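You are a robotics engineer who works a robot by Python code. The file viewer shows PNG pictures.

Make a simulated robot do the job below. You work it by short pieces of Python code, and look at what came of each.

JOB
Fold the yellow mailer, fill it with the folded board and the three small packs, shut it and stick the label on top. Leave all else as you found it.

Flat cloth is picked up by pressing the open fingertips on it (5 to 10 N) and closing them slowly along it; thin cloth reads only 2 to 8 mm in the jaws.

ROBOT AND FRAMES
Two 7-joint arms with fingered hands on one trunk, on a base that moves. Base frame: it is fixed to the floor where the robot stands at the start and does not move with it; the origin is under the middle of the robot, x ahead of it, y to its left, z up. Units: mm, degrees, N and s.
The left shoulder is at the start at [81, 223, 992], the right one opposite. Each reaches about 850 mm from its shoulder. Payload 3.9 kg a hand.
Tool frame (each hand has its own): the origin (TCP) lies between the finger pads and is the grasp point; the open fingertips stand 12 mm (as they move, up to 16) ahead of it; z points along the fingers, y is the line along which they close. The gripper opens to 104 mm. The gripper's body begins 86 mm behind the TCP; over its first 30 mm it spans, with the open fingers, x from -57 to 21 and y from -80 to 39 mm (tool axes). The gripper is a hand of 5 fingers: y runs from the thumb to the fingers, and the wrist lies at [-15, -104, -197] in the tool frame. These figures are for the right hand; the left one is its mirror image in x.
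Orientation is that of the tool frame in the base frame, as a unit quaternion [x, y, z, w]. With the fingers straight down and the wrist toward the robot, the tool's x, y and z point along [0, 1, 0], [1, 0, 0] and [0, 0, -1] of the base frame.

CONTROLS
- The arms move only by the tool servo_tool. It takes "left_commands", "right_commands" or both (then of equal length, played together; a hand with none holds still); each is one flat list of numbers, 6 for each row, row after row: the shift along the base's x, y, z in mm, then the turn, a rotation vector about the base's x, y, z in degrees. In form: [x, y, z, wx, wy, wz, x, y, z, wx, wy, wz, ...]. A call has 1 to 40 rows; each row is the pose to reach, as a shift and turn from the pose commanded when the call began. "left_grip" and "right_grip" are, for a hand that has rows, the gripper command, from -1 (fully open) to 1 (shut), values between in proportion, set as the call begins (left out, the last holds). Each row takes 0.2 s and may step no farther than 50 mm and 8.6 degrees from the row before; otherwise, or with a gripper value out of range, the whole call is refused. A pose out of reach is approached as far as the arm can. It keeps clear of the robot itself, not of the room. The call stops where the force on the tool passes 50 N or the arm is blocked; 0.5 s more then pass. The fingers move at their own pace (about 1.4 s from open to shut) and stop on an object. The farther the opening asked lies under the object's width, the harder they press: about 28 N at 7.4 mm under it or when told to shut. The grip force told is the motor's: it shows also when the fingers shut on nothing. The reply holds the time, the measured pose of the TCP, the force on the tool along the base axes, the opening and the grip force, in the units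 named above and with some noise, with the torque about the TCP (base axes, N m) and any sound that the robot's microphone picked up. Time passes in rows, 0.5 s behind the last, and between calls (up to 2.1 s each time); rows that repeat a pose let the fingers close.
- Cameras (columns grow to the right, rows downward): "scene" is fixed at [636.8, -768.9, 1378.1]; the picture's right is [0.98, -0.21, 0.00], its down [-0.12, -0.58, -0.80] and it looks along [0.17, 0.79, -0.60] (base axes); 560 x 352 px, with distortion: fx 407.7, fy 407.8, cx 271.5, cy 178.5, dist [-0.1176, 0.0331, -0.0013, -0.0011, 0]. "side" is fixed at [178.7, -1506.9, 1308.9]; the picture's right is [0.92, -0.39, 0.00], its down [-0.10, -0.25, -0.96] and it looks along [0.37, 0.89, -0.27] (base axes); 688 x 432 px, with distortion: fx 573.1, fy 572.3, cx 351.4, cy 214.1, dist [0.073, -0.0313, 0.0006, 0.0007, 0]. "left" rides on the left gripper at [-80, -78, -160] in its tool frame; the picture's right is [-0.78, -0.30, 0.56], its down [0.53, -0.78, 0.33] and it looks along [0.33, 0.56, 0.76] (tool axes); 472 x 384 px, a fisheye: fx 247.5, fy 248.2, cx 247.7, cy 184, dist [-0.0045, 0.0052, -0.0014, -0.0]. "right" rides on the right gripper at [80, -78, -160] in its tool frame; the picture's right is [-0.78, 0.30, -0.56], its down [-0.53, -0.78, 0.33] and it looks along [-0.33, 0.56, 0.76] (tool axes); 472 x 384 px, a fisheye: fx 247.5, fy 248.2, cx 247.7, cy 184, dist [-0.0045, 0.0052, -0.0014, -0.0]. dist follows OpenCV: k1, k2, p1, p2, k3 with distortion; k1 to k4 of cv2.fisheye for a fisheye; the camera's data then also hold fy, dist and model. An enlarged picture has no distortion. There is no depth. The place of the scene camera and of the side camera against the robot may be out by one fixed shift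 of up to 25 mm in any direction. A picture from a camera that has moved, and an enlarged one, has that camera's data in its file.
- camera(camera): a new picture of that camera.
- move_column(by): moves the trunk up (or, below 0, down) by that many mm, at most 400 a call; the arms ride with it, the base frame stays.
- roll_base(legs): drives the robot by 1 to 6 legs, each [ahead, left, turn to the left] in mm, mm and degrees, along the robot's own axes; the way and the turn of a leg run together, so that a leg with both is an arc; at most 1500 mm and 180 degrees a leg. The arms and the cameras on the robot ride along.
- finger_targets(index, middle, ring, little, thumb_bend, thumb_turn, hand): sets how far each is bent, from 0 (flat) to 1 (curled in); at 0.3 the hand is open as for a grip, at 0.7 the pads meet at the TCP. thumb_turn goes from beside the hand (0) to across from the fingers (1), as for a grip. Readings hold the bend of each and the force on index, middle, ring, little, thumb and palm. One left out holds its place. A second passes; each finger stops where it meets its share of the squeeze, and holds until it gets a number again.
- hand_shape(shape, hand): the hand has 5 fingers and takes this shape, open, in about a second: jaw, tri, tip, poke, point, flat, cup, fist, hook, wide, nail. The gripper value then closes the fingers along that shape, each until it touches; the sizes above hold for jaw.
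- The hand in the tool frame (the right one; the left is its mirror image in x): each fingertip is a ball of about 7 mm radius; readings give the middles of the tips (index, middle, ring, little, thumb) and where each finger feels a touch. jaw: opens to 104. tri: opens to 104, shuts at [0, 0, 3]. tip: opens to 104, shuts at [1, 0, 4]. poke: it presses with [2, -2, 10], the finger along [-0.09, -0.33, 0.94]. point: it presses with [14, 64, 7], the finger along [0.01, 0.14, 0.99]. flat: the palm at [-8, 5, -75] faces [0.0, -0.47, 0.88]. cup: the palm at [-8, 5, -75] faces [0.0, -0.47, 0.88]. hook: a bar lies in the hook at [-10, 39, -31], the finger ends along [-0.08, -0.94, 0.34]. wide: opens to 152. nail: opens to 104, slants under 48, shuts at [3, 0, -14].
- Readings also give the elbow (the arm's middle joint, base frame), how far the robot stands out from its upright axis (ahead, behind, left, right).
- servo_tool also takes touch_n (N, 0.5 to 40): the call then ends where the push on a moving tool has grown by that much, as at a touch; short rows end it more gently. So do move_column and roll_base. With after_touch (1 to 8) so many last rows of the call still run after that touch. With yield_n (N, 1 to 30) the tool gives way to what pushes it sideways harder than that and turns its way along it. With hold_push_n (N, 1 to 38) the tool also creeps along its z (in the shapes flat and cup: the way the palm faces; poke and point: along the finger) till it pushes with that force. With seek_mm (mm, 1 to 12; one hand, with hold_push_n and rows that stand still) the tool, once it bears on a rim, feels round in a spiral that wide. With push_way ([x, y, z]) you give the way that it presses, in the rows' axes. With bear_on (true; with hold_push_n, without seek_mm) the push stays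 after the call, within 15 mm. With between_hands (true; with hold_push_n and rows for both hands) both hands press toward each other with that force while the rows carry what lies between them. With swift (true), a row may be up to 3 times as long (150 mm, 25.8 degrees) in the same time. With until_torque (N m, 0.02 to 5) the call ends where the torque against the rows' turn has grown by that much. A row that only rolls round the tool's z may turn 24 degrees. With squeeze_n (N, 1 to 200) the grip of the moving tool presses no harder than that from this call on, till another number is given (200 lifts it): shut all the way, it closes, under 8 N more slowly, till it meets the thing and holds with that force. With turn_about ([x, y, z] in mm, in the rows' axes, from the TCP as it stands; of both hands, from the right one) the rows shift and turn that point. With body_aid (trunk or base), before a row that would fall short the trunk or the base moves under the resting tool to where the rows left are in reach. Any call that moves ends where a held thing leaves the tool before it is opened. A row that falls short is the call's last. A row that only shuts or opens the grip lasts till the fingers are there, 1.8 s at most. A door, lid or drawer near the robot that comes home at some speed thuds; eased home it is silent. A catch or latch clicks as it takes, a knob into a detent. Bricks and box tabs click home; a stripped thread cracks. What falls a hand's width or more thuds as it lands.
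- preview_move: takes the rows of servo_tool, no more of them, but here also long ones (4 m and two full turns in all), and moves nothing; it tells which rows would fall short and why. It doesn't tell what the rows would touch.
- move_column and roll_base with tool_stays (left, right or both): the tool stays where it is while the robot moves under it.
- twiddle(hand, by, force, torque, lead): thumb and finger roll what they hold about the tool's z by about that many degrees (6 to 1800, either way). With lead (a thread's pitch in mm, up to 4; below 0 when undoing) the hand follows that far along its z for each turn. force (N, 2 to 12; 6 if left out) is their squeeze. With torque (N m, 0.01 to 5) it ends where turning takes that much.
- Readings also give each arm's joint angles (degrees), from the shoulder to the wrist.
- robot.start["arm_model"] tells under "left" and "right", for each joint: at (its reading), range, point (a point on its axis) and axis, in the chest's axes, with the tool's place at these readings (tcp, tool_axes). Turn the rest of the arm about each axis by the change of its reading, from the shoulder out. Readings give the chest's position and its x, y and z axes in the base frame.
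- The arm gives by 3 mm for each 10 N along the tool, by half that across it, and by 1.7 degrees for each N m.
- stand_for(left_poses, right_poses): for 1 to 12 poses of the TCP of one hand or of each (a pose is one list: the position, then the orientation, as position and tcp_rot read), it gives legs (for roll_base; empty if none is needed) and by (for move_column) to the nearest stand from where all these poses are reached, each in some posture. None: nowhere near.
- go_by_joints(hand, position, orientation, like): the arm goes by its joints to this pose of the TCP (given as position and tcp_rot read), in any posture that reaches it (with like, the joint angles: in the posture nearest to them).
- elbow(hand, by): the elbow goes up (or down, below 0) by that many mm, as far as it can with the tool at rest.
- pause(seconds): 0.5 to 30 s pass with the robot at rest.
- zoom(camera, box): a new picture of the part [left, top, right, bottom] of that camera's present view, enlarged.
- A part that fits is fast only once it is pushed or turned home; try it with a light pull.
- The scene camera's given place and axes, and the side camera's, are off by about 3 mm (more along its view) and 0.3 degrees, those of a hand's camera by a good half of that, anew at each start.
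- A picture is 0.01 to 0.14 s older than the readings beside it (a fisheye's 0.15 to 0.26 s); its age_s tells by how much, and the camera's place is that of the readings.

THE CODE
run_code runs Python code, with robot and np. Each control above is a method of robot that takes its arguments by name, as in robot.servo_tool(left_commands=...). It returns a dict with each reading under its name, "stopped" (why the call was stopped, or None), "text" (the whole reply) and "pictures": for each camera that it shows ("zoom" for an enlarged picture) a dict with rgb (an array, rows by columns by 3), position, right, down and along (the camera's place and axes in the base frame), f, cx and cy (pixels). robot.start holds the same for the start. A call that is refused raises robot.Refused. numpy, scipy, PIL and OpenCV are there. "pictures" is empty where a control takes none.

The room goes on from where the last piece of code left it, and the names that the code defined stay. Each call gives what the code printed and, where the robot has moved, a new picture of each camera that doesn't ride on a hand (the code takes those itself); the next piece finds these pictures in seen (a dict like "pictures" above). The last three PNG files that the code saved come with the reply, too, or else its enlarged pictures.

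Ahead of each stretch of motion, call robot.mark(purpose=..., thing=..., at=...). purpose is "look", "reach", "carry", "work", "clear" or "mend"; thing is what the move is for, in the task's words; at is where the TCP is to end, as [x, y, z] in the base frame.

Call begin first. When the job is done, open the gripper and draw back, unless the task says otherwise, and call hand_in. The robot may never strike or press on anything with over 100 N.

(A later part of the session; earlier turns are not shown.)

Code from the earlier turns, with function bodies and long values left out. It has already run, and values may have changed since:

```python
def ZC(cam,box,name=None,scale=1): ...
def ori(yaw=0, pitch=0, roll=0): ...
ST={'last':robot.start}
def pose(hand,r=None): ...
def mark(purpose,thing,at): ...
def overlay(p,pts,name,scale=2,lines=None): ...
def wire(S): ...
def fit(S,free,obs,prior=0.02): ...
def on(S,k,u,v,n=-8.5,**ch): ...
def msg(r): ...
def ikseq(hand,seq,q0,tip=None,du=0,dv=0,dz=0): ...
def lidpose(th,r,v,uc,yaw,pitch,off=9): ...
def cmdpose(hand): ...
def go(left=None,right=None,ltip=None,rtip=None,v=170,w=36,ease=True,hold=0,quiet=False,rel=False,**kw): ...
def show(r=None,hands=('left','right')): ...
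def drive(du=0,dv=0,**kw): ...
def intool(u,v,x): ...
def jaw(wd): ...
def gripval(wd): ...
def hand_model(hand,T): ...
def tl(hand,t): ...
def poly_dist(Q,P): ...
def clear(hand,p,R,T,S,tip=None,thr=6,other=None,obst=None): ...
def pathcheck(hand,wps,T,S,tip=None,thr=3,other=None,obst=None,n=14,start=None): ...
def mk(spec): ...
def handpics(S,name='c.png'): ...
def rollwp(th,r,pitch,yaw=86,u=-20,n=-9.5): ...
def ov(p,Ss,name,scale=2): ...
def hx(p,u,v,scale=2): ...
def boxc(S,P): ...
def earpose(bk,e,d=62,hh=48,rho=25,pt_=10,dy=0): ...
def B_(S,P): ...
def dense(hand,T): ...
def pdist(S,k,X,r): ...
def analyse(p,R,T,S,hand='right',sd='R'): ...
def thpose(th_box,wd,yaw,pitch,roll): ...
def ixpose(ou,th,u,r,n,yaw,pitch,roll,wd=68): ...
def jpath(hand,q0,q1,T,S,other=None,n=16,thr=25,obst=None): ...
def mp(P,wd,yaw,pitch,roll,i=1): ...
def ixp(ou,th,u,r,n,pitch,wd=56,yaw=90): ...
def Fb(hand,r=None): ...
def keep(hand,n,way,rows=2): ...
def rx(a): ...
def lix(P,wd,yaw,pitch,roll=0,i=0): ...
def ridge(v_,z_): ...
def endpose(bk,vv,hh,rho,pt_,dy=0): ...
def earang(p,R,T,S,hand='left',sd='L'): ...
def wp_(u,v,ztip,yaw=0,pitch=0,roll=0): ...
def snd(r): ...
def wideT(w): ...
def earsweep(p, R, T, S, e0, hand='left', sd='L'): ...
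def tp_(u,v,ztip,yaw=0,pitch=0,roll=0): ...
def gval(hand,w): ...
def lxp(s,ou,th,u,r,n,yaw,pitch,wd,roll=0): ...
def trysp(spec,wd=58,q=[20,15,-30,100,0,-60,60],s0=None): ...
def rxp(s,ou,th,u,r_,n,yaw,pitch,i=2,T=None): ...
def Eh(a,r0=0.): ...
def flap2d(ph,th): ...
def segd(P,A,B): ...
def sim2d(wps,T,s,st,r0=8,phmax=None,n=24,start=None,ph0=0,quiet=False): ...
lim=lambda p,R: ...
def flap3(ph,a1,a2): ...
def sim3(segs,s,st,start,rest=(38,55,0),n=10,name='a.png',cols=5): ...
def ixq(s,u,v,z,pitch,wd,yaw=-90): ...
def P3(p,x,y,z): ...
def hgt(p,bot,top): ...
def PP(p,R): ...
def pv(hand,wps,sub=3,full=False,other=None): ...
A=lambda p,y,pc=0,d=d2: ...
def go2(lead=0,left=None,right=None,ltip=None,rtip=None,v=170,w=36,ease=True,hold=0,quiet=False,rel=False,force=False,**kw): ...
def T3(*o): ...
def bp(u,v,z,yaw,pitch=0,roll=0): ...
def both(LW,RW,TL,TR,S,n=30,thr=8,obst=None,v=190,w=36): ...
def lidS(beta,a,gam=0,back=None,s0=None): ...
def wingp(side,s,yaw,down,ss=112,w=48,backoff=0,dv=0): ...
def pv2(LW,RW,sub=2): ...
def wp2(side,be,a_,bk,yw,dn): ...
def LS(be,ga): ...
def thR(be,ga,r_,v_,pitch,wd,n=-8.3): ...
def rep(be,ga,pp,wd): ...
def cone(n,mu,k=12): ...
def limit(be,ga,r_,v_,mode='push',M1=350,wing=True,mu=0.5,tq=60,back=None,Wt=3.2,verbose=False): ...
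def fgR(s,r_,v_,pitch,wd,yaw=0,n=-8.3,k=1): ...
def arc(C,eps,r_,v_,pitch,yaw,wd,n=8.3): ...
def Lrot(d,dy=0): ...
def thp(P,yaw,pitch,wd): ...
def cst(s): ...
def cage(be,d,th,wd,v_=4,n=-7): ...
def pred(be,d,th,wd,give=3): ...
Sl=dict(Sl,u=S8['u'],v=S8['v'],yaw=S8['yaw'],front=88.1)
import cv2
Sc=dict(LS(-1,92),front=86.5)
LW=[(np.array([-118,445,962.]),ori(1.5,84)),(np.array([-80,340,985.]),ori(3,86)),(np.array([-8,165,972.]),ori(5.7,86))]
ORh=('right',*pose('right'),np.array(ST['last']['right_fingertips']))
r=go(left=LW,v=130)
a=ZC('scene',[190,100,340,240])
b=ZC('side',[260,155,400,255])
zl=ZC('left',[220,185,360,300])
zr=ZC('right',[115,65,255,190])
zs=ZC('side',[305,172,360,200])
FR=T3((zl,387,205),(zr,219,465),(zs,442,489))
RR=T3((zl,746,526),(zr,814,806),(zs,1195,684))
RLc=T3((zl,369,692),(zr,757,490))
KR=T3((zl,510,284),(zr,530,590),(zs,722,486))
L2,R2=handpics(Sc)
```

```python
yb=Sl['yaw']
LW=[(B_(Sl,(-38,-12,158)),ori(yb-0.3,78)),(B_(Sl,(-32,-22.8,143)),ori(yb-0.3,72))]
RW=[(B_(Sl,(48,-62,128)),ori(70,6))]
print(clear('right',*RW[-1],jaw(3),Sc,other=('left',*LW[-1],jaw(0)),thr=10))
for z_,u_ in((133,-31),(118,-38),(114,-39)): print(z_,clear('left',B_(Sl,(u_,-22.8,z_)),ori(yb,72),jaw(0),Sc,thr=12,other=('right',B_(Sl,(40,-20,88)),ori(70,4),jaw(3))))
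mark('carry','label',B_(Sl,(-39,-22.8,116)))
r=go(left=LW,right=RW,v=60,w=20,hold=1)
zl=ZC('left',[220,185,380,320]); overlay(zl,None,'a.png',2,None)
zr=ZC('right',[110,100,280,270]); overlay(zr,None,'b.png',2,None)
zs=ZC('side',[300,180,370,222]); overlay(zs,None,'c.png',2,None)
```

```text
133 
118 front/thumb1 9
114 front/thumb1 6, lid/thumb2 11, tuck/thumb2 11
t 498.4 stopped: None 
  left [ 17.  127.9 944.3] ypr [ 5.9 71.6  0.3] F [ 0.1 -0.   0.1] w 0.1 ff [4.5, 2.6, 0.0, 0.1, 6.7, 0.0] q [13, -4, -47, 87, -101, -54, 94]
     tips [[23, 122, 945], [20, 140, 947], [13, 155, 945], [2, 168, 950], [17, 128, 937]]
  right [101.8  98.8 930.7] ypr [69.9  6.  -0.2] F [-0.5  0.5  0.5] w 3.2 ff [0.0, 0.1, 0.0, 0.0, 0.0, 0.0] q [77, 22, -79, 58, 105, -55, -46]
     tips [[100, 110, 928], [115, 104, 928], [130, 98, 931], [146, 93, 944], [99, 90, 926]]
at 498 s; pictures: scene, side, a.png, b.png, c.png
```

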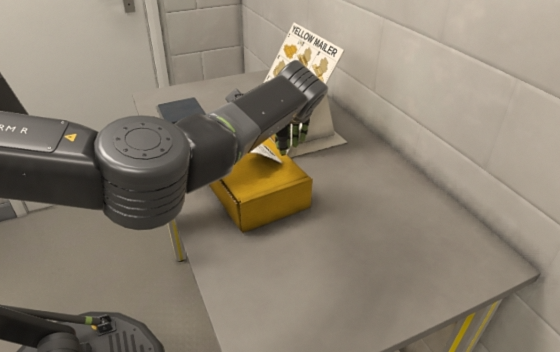

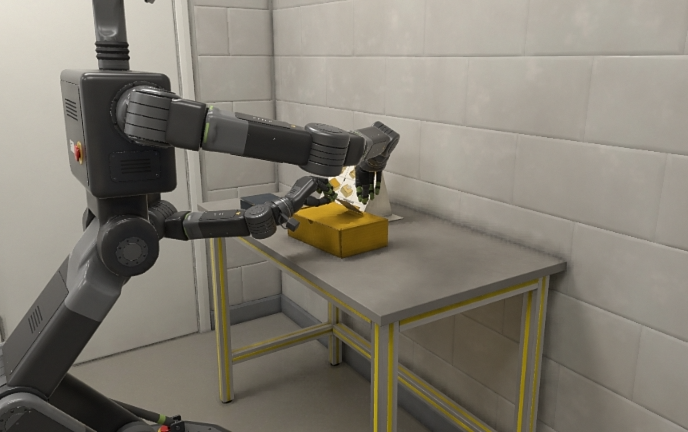

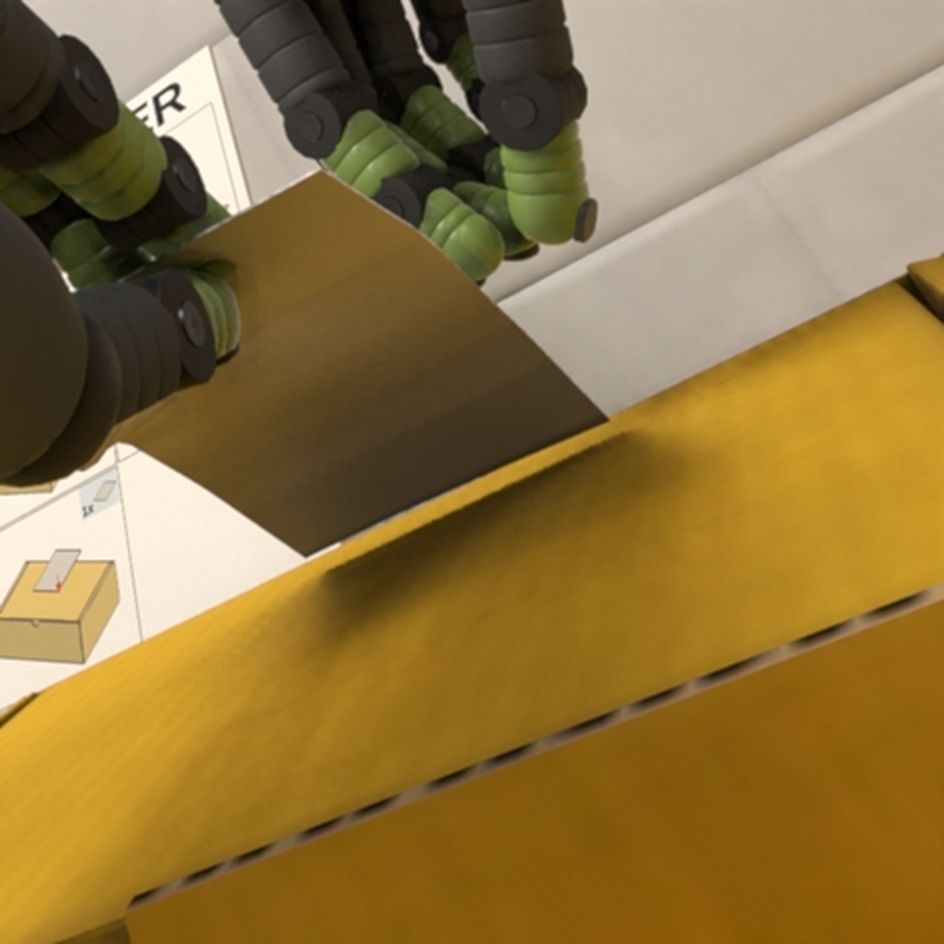

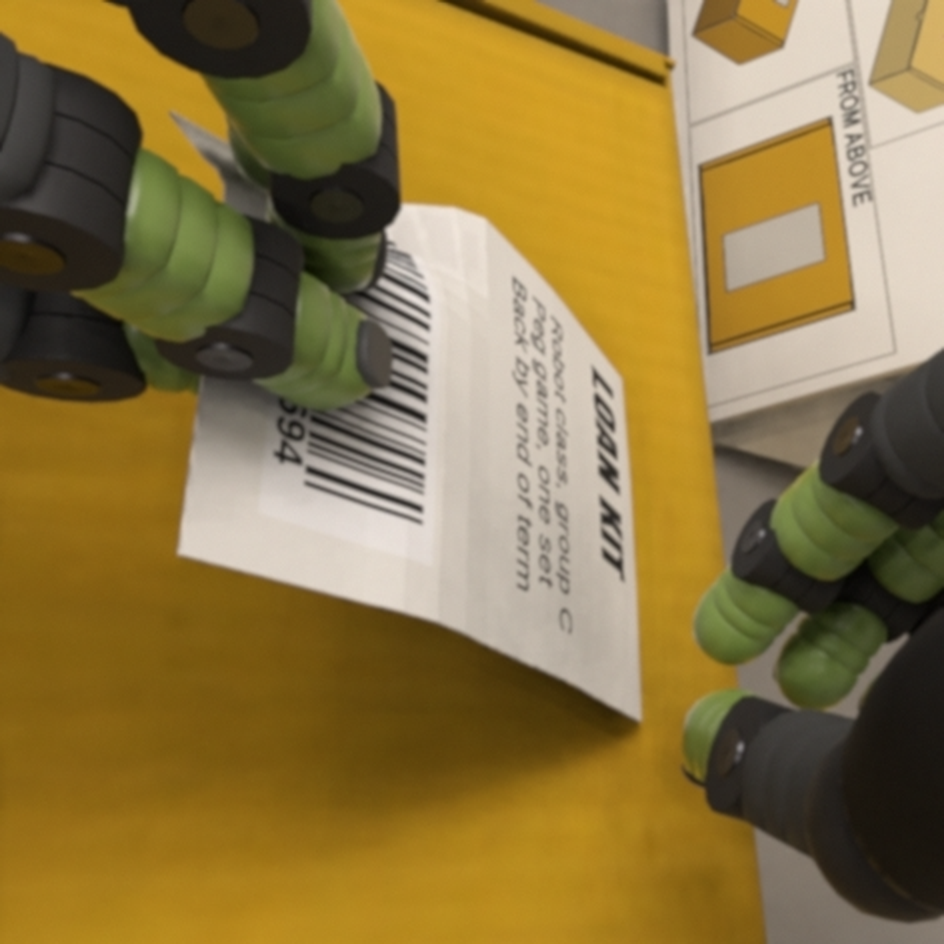

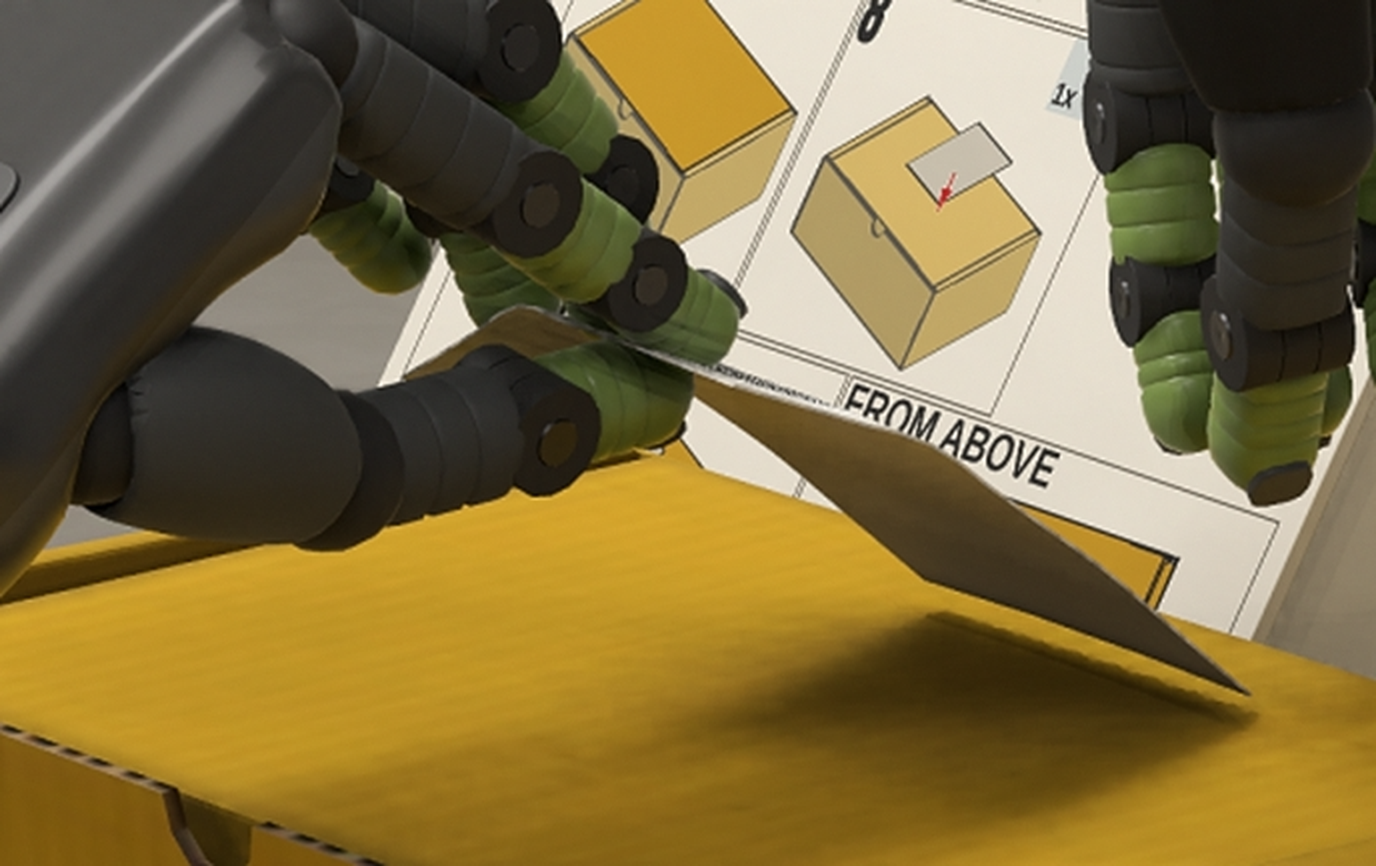

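```python
FR=T3((zl,320,169),(zr,178,554)); RR=T3((zl,609,420),(zr,641,722),(zs,1251,694)); RLc=T3((zl,306,557),(zr,623,378),(zs,925,580))
for nm,x in (('FR',FR),('RR',RR),('RL',RLc)): print(nm,x,boxc(Sl,x[0]).round(1))
print('TCP',boxc(Sl,pose('left')[0]).round(1))
box=np.float32([(698,164),(833,117),(855,307),(709,353)]); lab=np.float32([(722,237),(820,205),(826,260),(728,291)])
H=cv2.getPerspectiveTransform(box,np.float32([(-84,129),(83,129),(83,-129),(-84,-129)])); q=cv2.perspectiveTransform(lab[None],H)[0]; print(q.round(1),q.mean(0))
```

```text
FR (array([ 12.7,  93.9, 946.5]), [0.0, 0.0]) [-40.  -57.1 145.5]
RR (array([108. , 104. , 884.2]), [1.6, 0.3, 1.7]) [ 55.9 -56.5  83.2]
RL (array([101.2, 179.9, 885.9]), [1.7, 0.9, 2.2]) [56.6 19.7 84.9]
TCP [-32.3 -23.7 143.3]
[[-60.3  15.8]
 [ 56.8  14.8]
 [ 57.  -59.1]
 [-57.5 -58.1]] [ -1.  -21.7]
at 498 s; pictures: none, as the robot has not moved
```

```python
RLb=ori(yb-0.1,72)
LW=[(B_(Sl,(-32,-24.8,137.5)),RLb),(B_(Sl,(-37.3,-24.8,127)),RLb),(B_(Sl,(-41,-24.8,116)),RLb)]
RW=[(B_(Sl,(44,-35,120)),ori(70,4)),(B_(Sl,(41,-21,106)),ori(70,3))]
mark('carry','label',LW[-1][0])
r=go(left=LW,right=RW,v=35,w=20)
zl=ZC('left',[220,185,380,320]); overlay(zl,None,'a.png',2,None)
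zr=ZC('right',[110,130,280,300]); overlay(zr,None,'b.png',2,None)
zs=ZC('side',[300,180,370,222]); overlay(zs,None,'c.png',2,None)
```

```text
t 501.2 stopped: None 
  left [ 10.4 125.6 916.8] ypr [ 5.5 72.   0.1] F [ 0.1  0.7 -0.5] w 0.1 ff [4.5, 2.8, 0.0, 0.1, 7.2, 0.1] q [14, -1, -52, 82, -102, -59, 100]
     tips [[16, 119, 918], [12, 137, 920], [6, 153, 917], [-4, 166, 922], [11, 126, 910]]
  right [ 90.8 137.1 906.1] ypr [69.9  3.   0.4] F [-0.5 -0.6  0.6] w 3.2 ff [0.0, 0.1, 0.0, 0.0, 0.0, 0.0] q [77, 17, -83, 56, 103, -52, -41]
     tips [[89, 148, 903], [104, 142, 903], [119, 137, 906], [135, 131, 918], [88, 128, 902]]
at 501 s; pictures: scene, side, a.png, b.png, c.png
```

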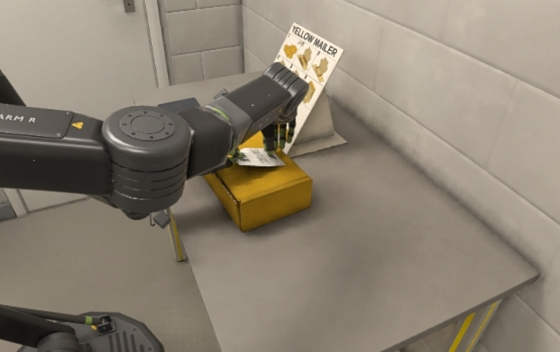

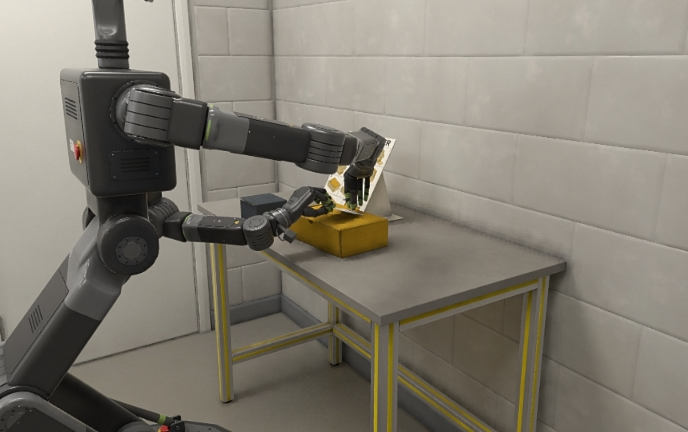

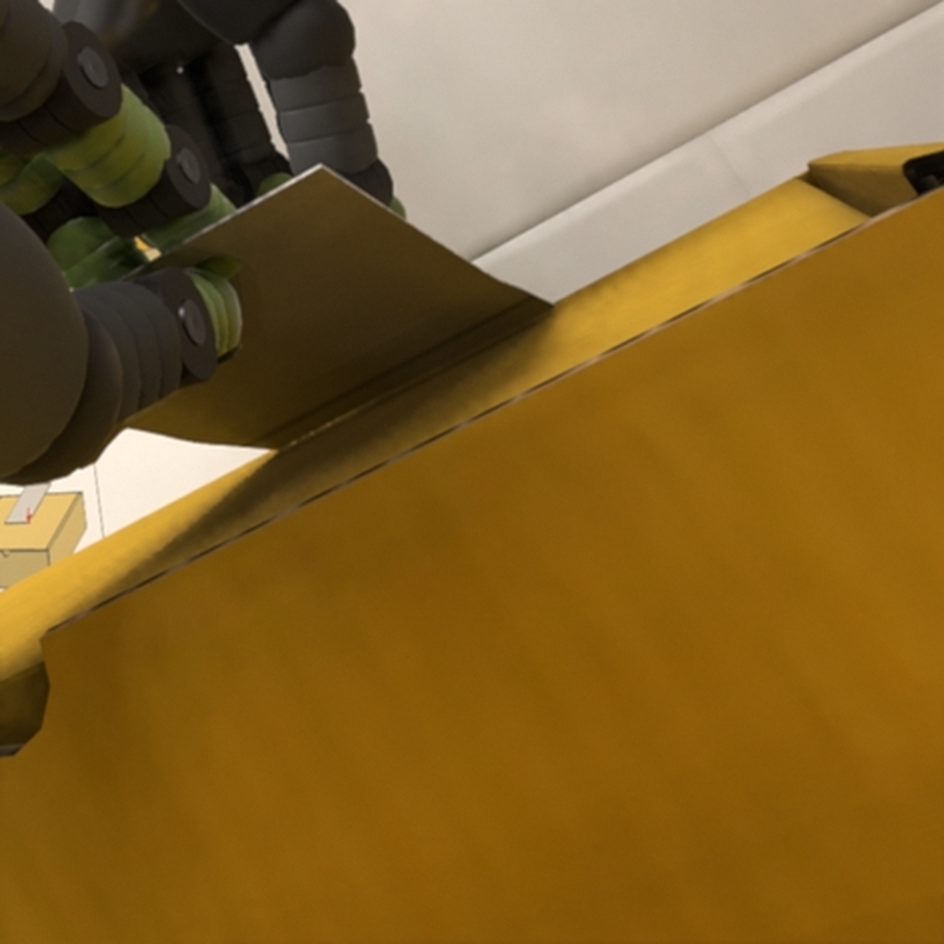

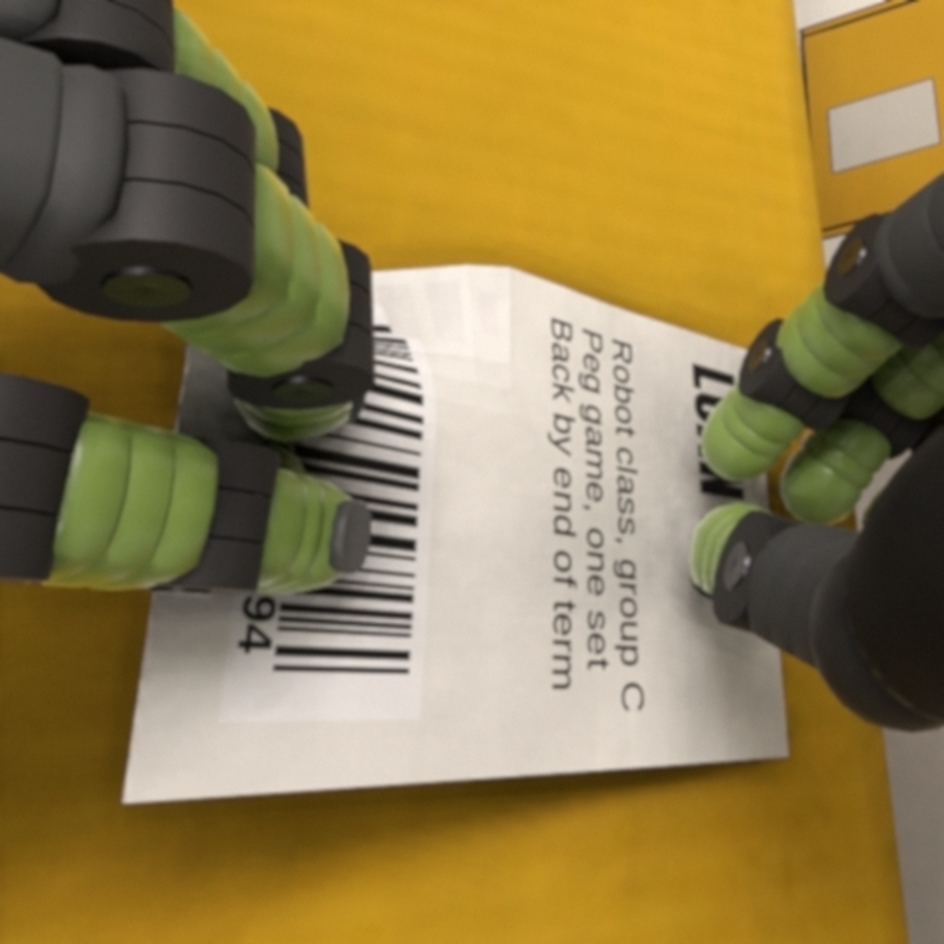

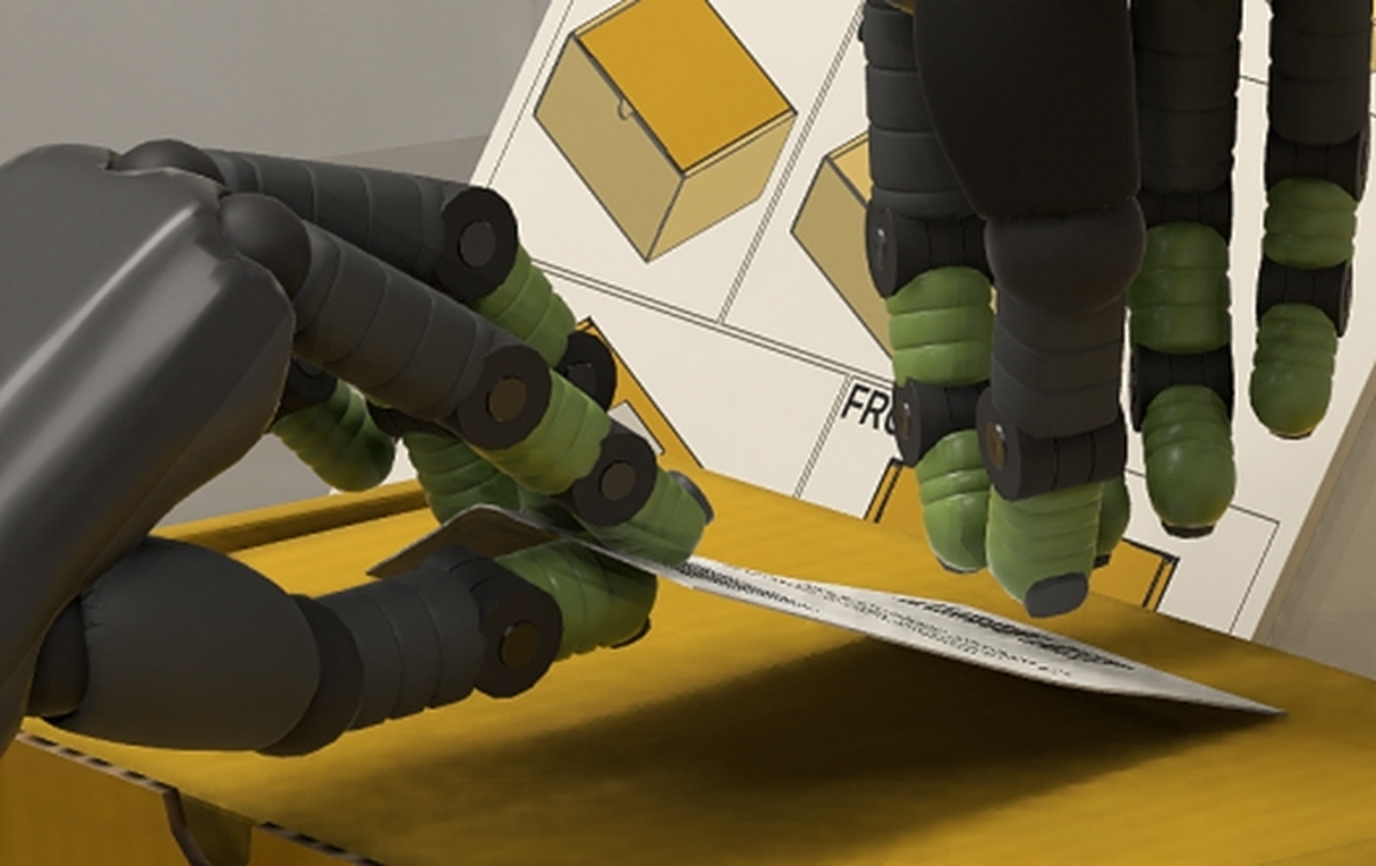

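```python
RR=T3((zr,789,757),(zs,1287,712)); print(boxc(Sl,RR[0]).round(1),RR[1],boxc(Sl,P3(zr,789,757,880)).round(1)); FR=T3((zl,321,165),(zr,122,803)); print(boxc(Sl,FR[0]).round(1))
RW=[(B_(Sl,(40,-21,84)),ori(70,3))]
mark('work','label',B_(Sl,(40,-21,89)))
r=go(right=RW,v=20,ease=False,touch_n=4.5); print(boxc(Sl,pose('right')[0])); show(r,['left'])
zr=ZC('right',[110,130,280,300]); overlay(zr,None,'b.png',2,None)
zs=ZC('side',[300,180,370,222]); overlay(zs,None,'c.png',2,None)
```

```text
[ 58.7 -61.8  79.5] [0.3, 0.3] [ 59.4 -62.   79. ]
[-50.9 -60.7 117.9]
t 502.9 stopped: stopped in row 6 (right hand): the force on the tool changed by as much as was asked; the commanded pose now lies on the row's line, as far along as the tool got 
  right [ 88.4 137.6 893.3] ypr [69.8  3.  -0.2] F [0.5 0.5 0.6] w 3.1 ff [0.0, 0.0, 0.1, 0.0, 1.2, 0.1] q [76, 17, -83, 56, 102, -51, -42]
     tips [[86, 148, 890], [102, 143, 890], [117, 137, 894], [132, 132, 906], [86, 128, 889]]
[ 39.7 -21.1  92.3]
t 502.9 stopped: stopped in row 6 (right hand): the force on the tool changed by as much as was asked; the commanded pose now lies on the row's line, as far along as the tool got 
  left [ 10.6 125.6 917. ] ypr [ 5.5 72.   0.1] F [-0.3 -0.1 -0.4] w 0.1 ff [4.6, 2.7, 0.1, 0.1, 7.4, 0.0] q [15, -1, -52, 82, -102, -59, 100]
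     tips [[16, 119, 918], [12, 137, 920], [7, 153, 918], [-4, 166, 923], [11, 126, 910]]
at 503 s; pictures: scene, side, b.png, c.png
```

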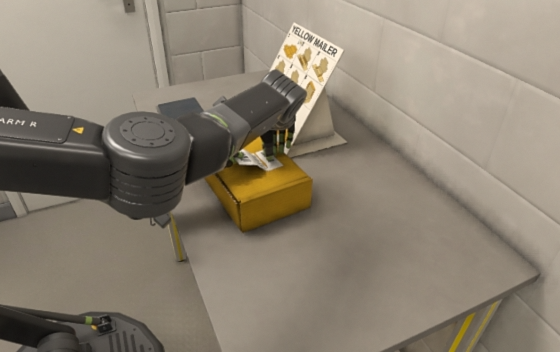

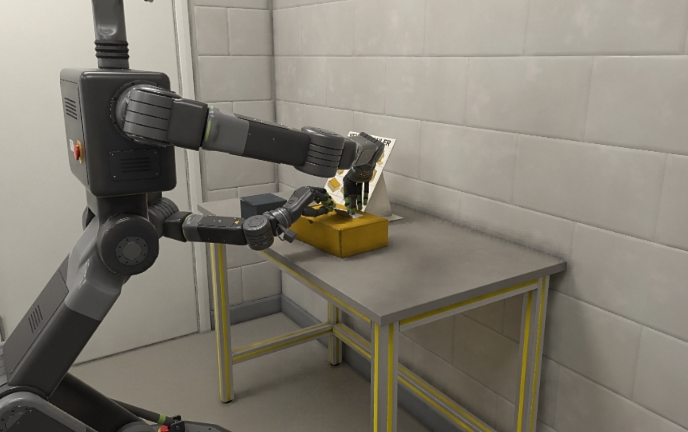

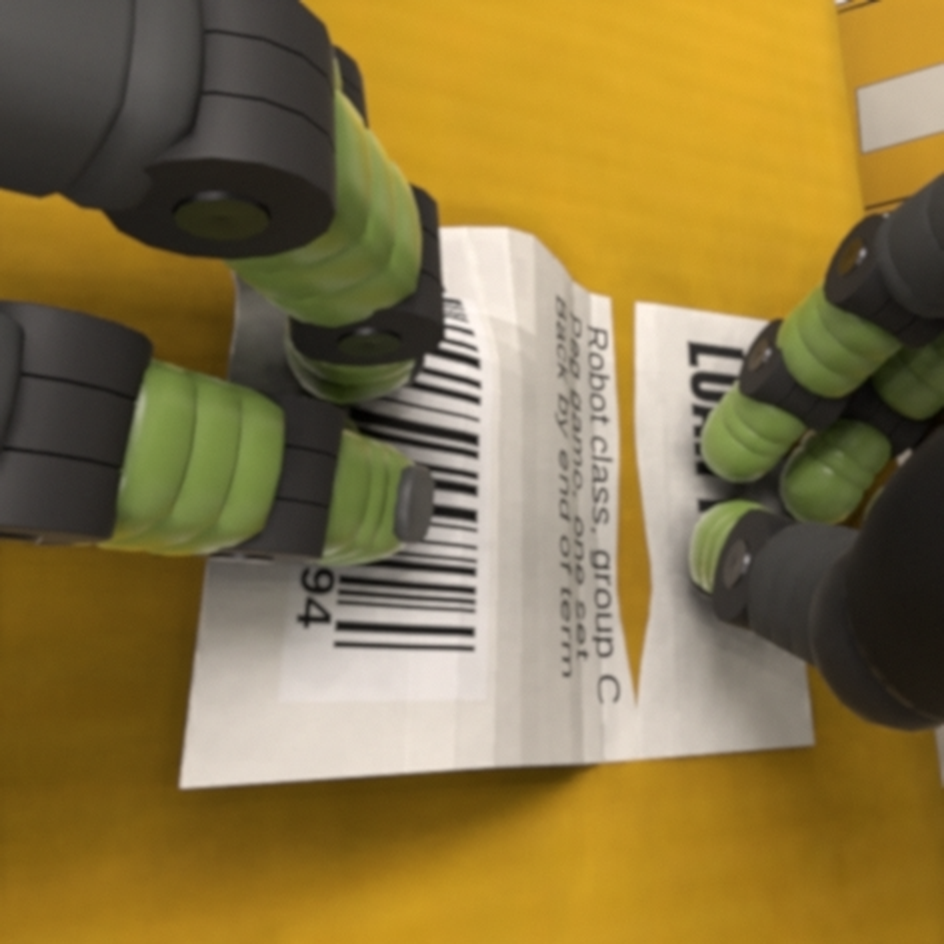

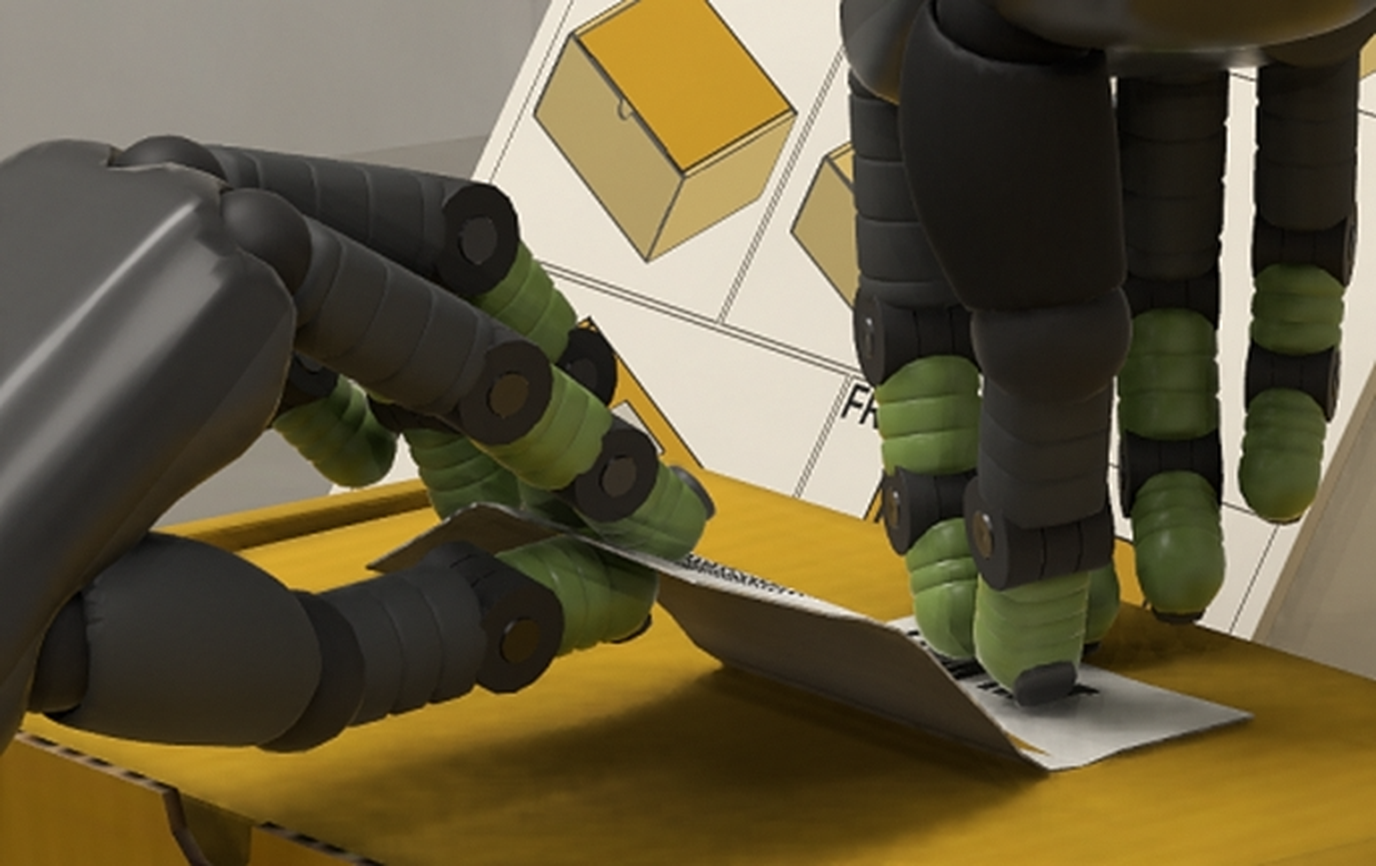

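```python
pL,RL=cmdpose('left'); pR,RRr=cmdpose('right')
r=go(right=[(pR+[0,0,-1.6],RRr)],left=[(pL,RL)],v=8,ease=False,hold=1,left_grip=gval('left',16))
LW=[(pL-RL[:,2]*35,RL),(pL-RL[:,2]*80+[0,15,12],RL),(np.array([-150,225,990.]),ori(2,68))]
mark('clear','label',LW[-1][0])
r=go(left=LW,v=110); show(r,['right'])
zr=ZC('right',[90,130,280,300]); overlay(zr,None,'b.png',2,None)
zs=ZC('side',[300,180,370,222]); overlay(zs,None,'c.png',2,None)
```

```text
t 505.1 stopped: None 
  left [ 10.3 125.6 917. ] ypr [ 5.5 72.   0.1] F [-0.1  1.2  0.4] w 16.1 ff [0.0, 0.0, 0.0, 0.0, 0.9, 0.0] q [15, -1, -52, 82, -102, -59, 100]
     tips [[20, 121, 930], [18, 137, 929], [13, 152, 931], [0, 166, 939], [8, 125, 901]]
  right [ 88.6 138.7 892.1] ypr [69.8  3.  -0.3] F [-0.1 -0.8  5.2] w 3.7 ff [0.0, 0.1, 0.0, 0.1, 4.3, 0.1] q [76, 17, -83, 56, 102, -51, -42]
     tips [[87, 149, 889], [102, 144, 889], [117, 138, 892], [133, 133, 905], [86, 129, 888]]
t 508.7 stopped: None 
  left [-150.9  225.6  989.6] ypr [ 2. 68. -0.] F [-0.2 -0.2  0. ] w 15.5 ff [0.0, 0.0, 0.0, 0.1, 0.4, 0.0] q [-10, 20, -52, 130, -94, -56, 79]
     tips [[-141, 220, 1002], [-142, 237, 1001], [-146, 252, 1003], [-157, 267, 1012], [-154, 224, 974]]
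t 508.7 stopped: None 
  right [ 87.4 140.5 893.7] ypr [70.   3.1 -0.3] F [-0.9  0.9  3.9] w 2.3 ff [0.1, 0.0, 0.0, 0.0, 3.8, 0.0] q [76, 17, -83, 56, 102, -51, -42]
     tips [[85, 151, 890], [101, 146, 890], [116, 140, 894], [131, 135, 907], [85, 132, 891]]
at 509 s; pictures: scene, side, b.png, c.png
```

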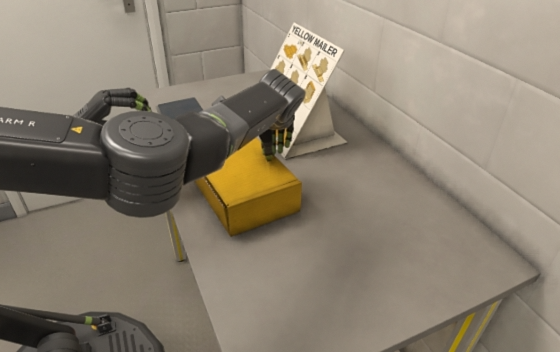

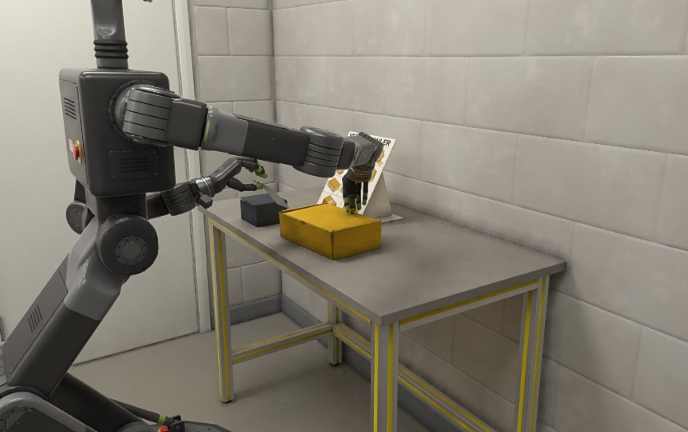

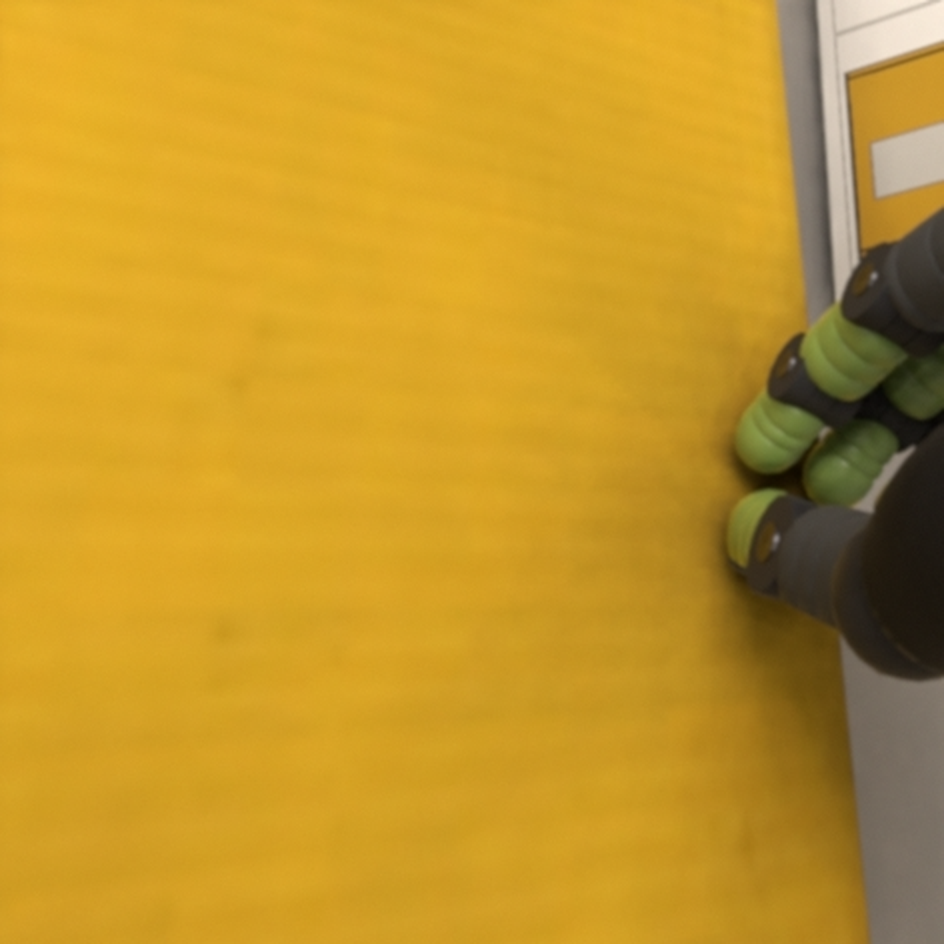

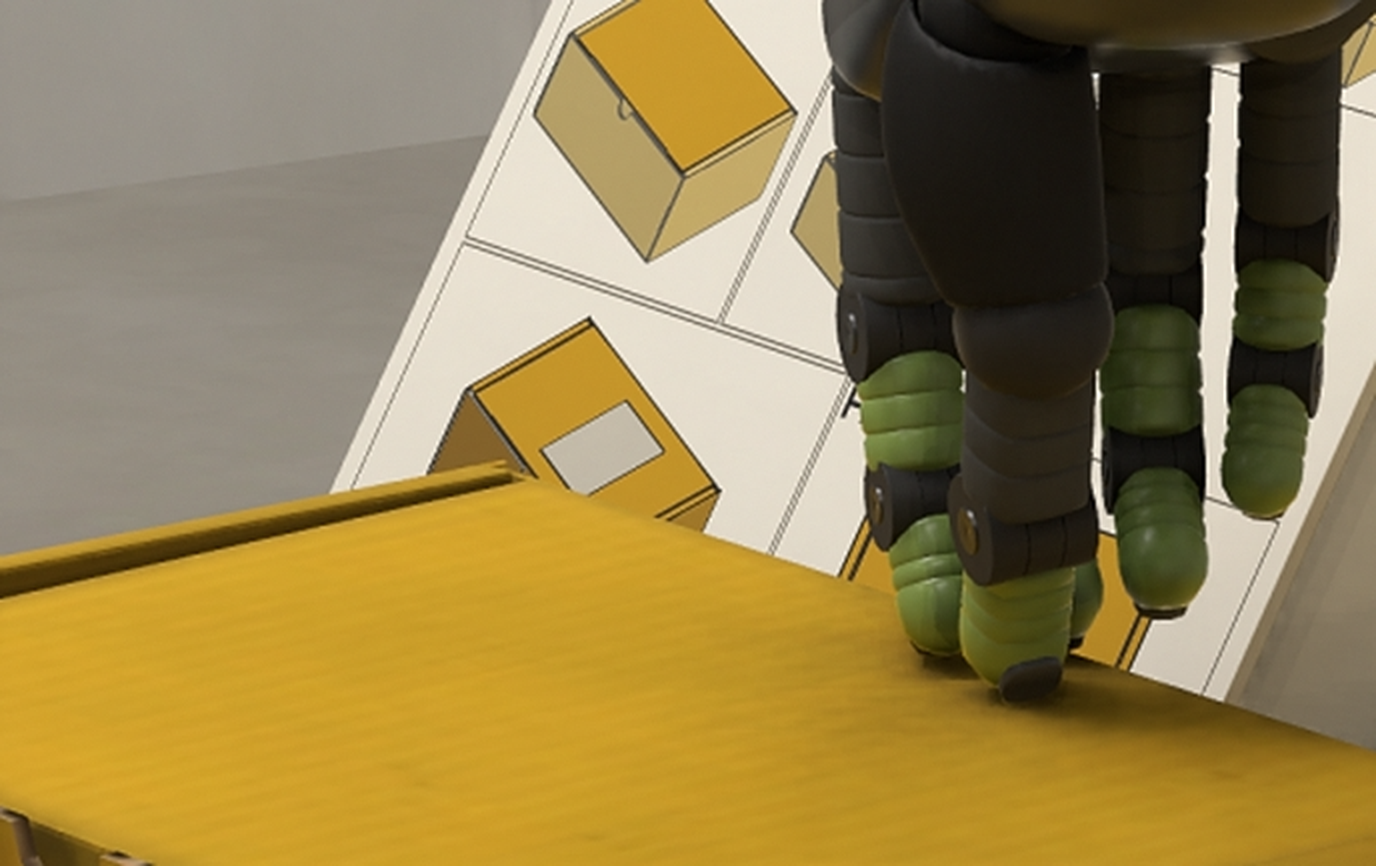

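```python
zs=ZC('side',[230,150,320,210]); overlay(zs,None,'a.png',2,None)
b=ZC('side',[260,165,400,265]); overlay(b,None,'b.png',2,None)
L2,R2=handpics(None); print(ST['last']['text'][:900])
```

```text
time: 508.7
left_position: [552.1, -2.9, 989.6]
left_tcp_rot: [0.517, 0.648, 0.437, 0.349]
left_ft_force: [-0.2, -0.2, 0.0]
left_ft_torque: [0.02, 0.02, 0.01]
left_width: 15.5
left_grip_force: 0.1
left_shape: wide
left_bend: [0.64, 0.64, 0.64, 0.64, 0.65, 1.0]
left_finger forces: [0.0, 0.0, 0.0, 0.1, 0.4, 0.0]
left_fingertips: [[-5.6, 15.2, 4.2], [10.8, 14.1, 4.4], [26.3, 14.4, 0.4], [41.7, 19.2, -12.6], [-1.3, -15.9, 2.6]]
left_touch: [-, -, -, -, [-0.1, -8.5, 4.7]]
left_joint angles: [-10.4, 19.5, -52.2, 130.0, -93.9, -55.6, 78.8]
left_elbow: [122.8, 171.0, 896.3]
right_position: [802.2, -41.7, 893.7]
right_tcp_rot: [0.08, 0.996, 0.027, 0.005]
right_ft_force: [-1.1, 0.7, 3.9]
right_ft_torque: [-0.05, 0.01, -0.03]
right_width: 2.3
right_grip_force: 0.1
right_shape: jaw
right_bend: [0.68, 0.69, 0.69, 0.69, 0.69, 1.0]
right_finger forces: [0.1, 0.0, 0.0, 0.0, 3.8, 0.0]
right_fingertips: [
at 509 s; pictures: a.png, b.png, c.png
```

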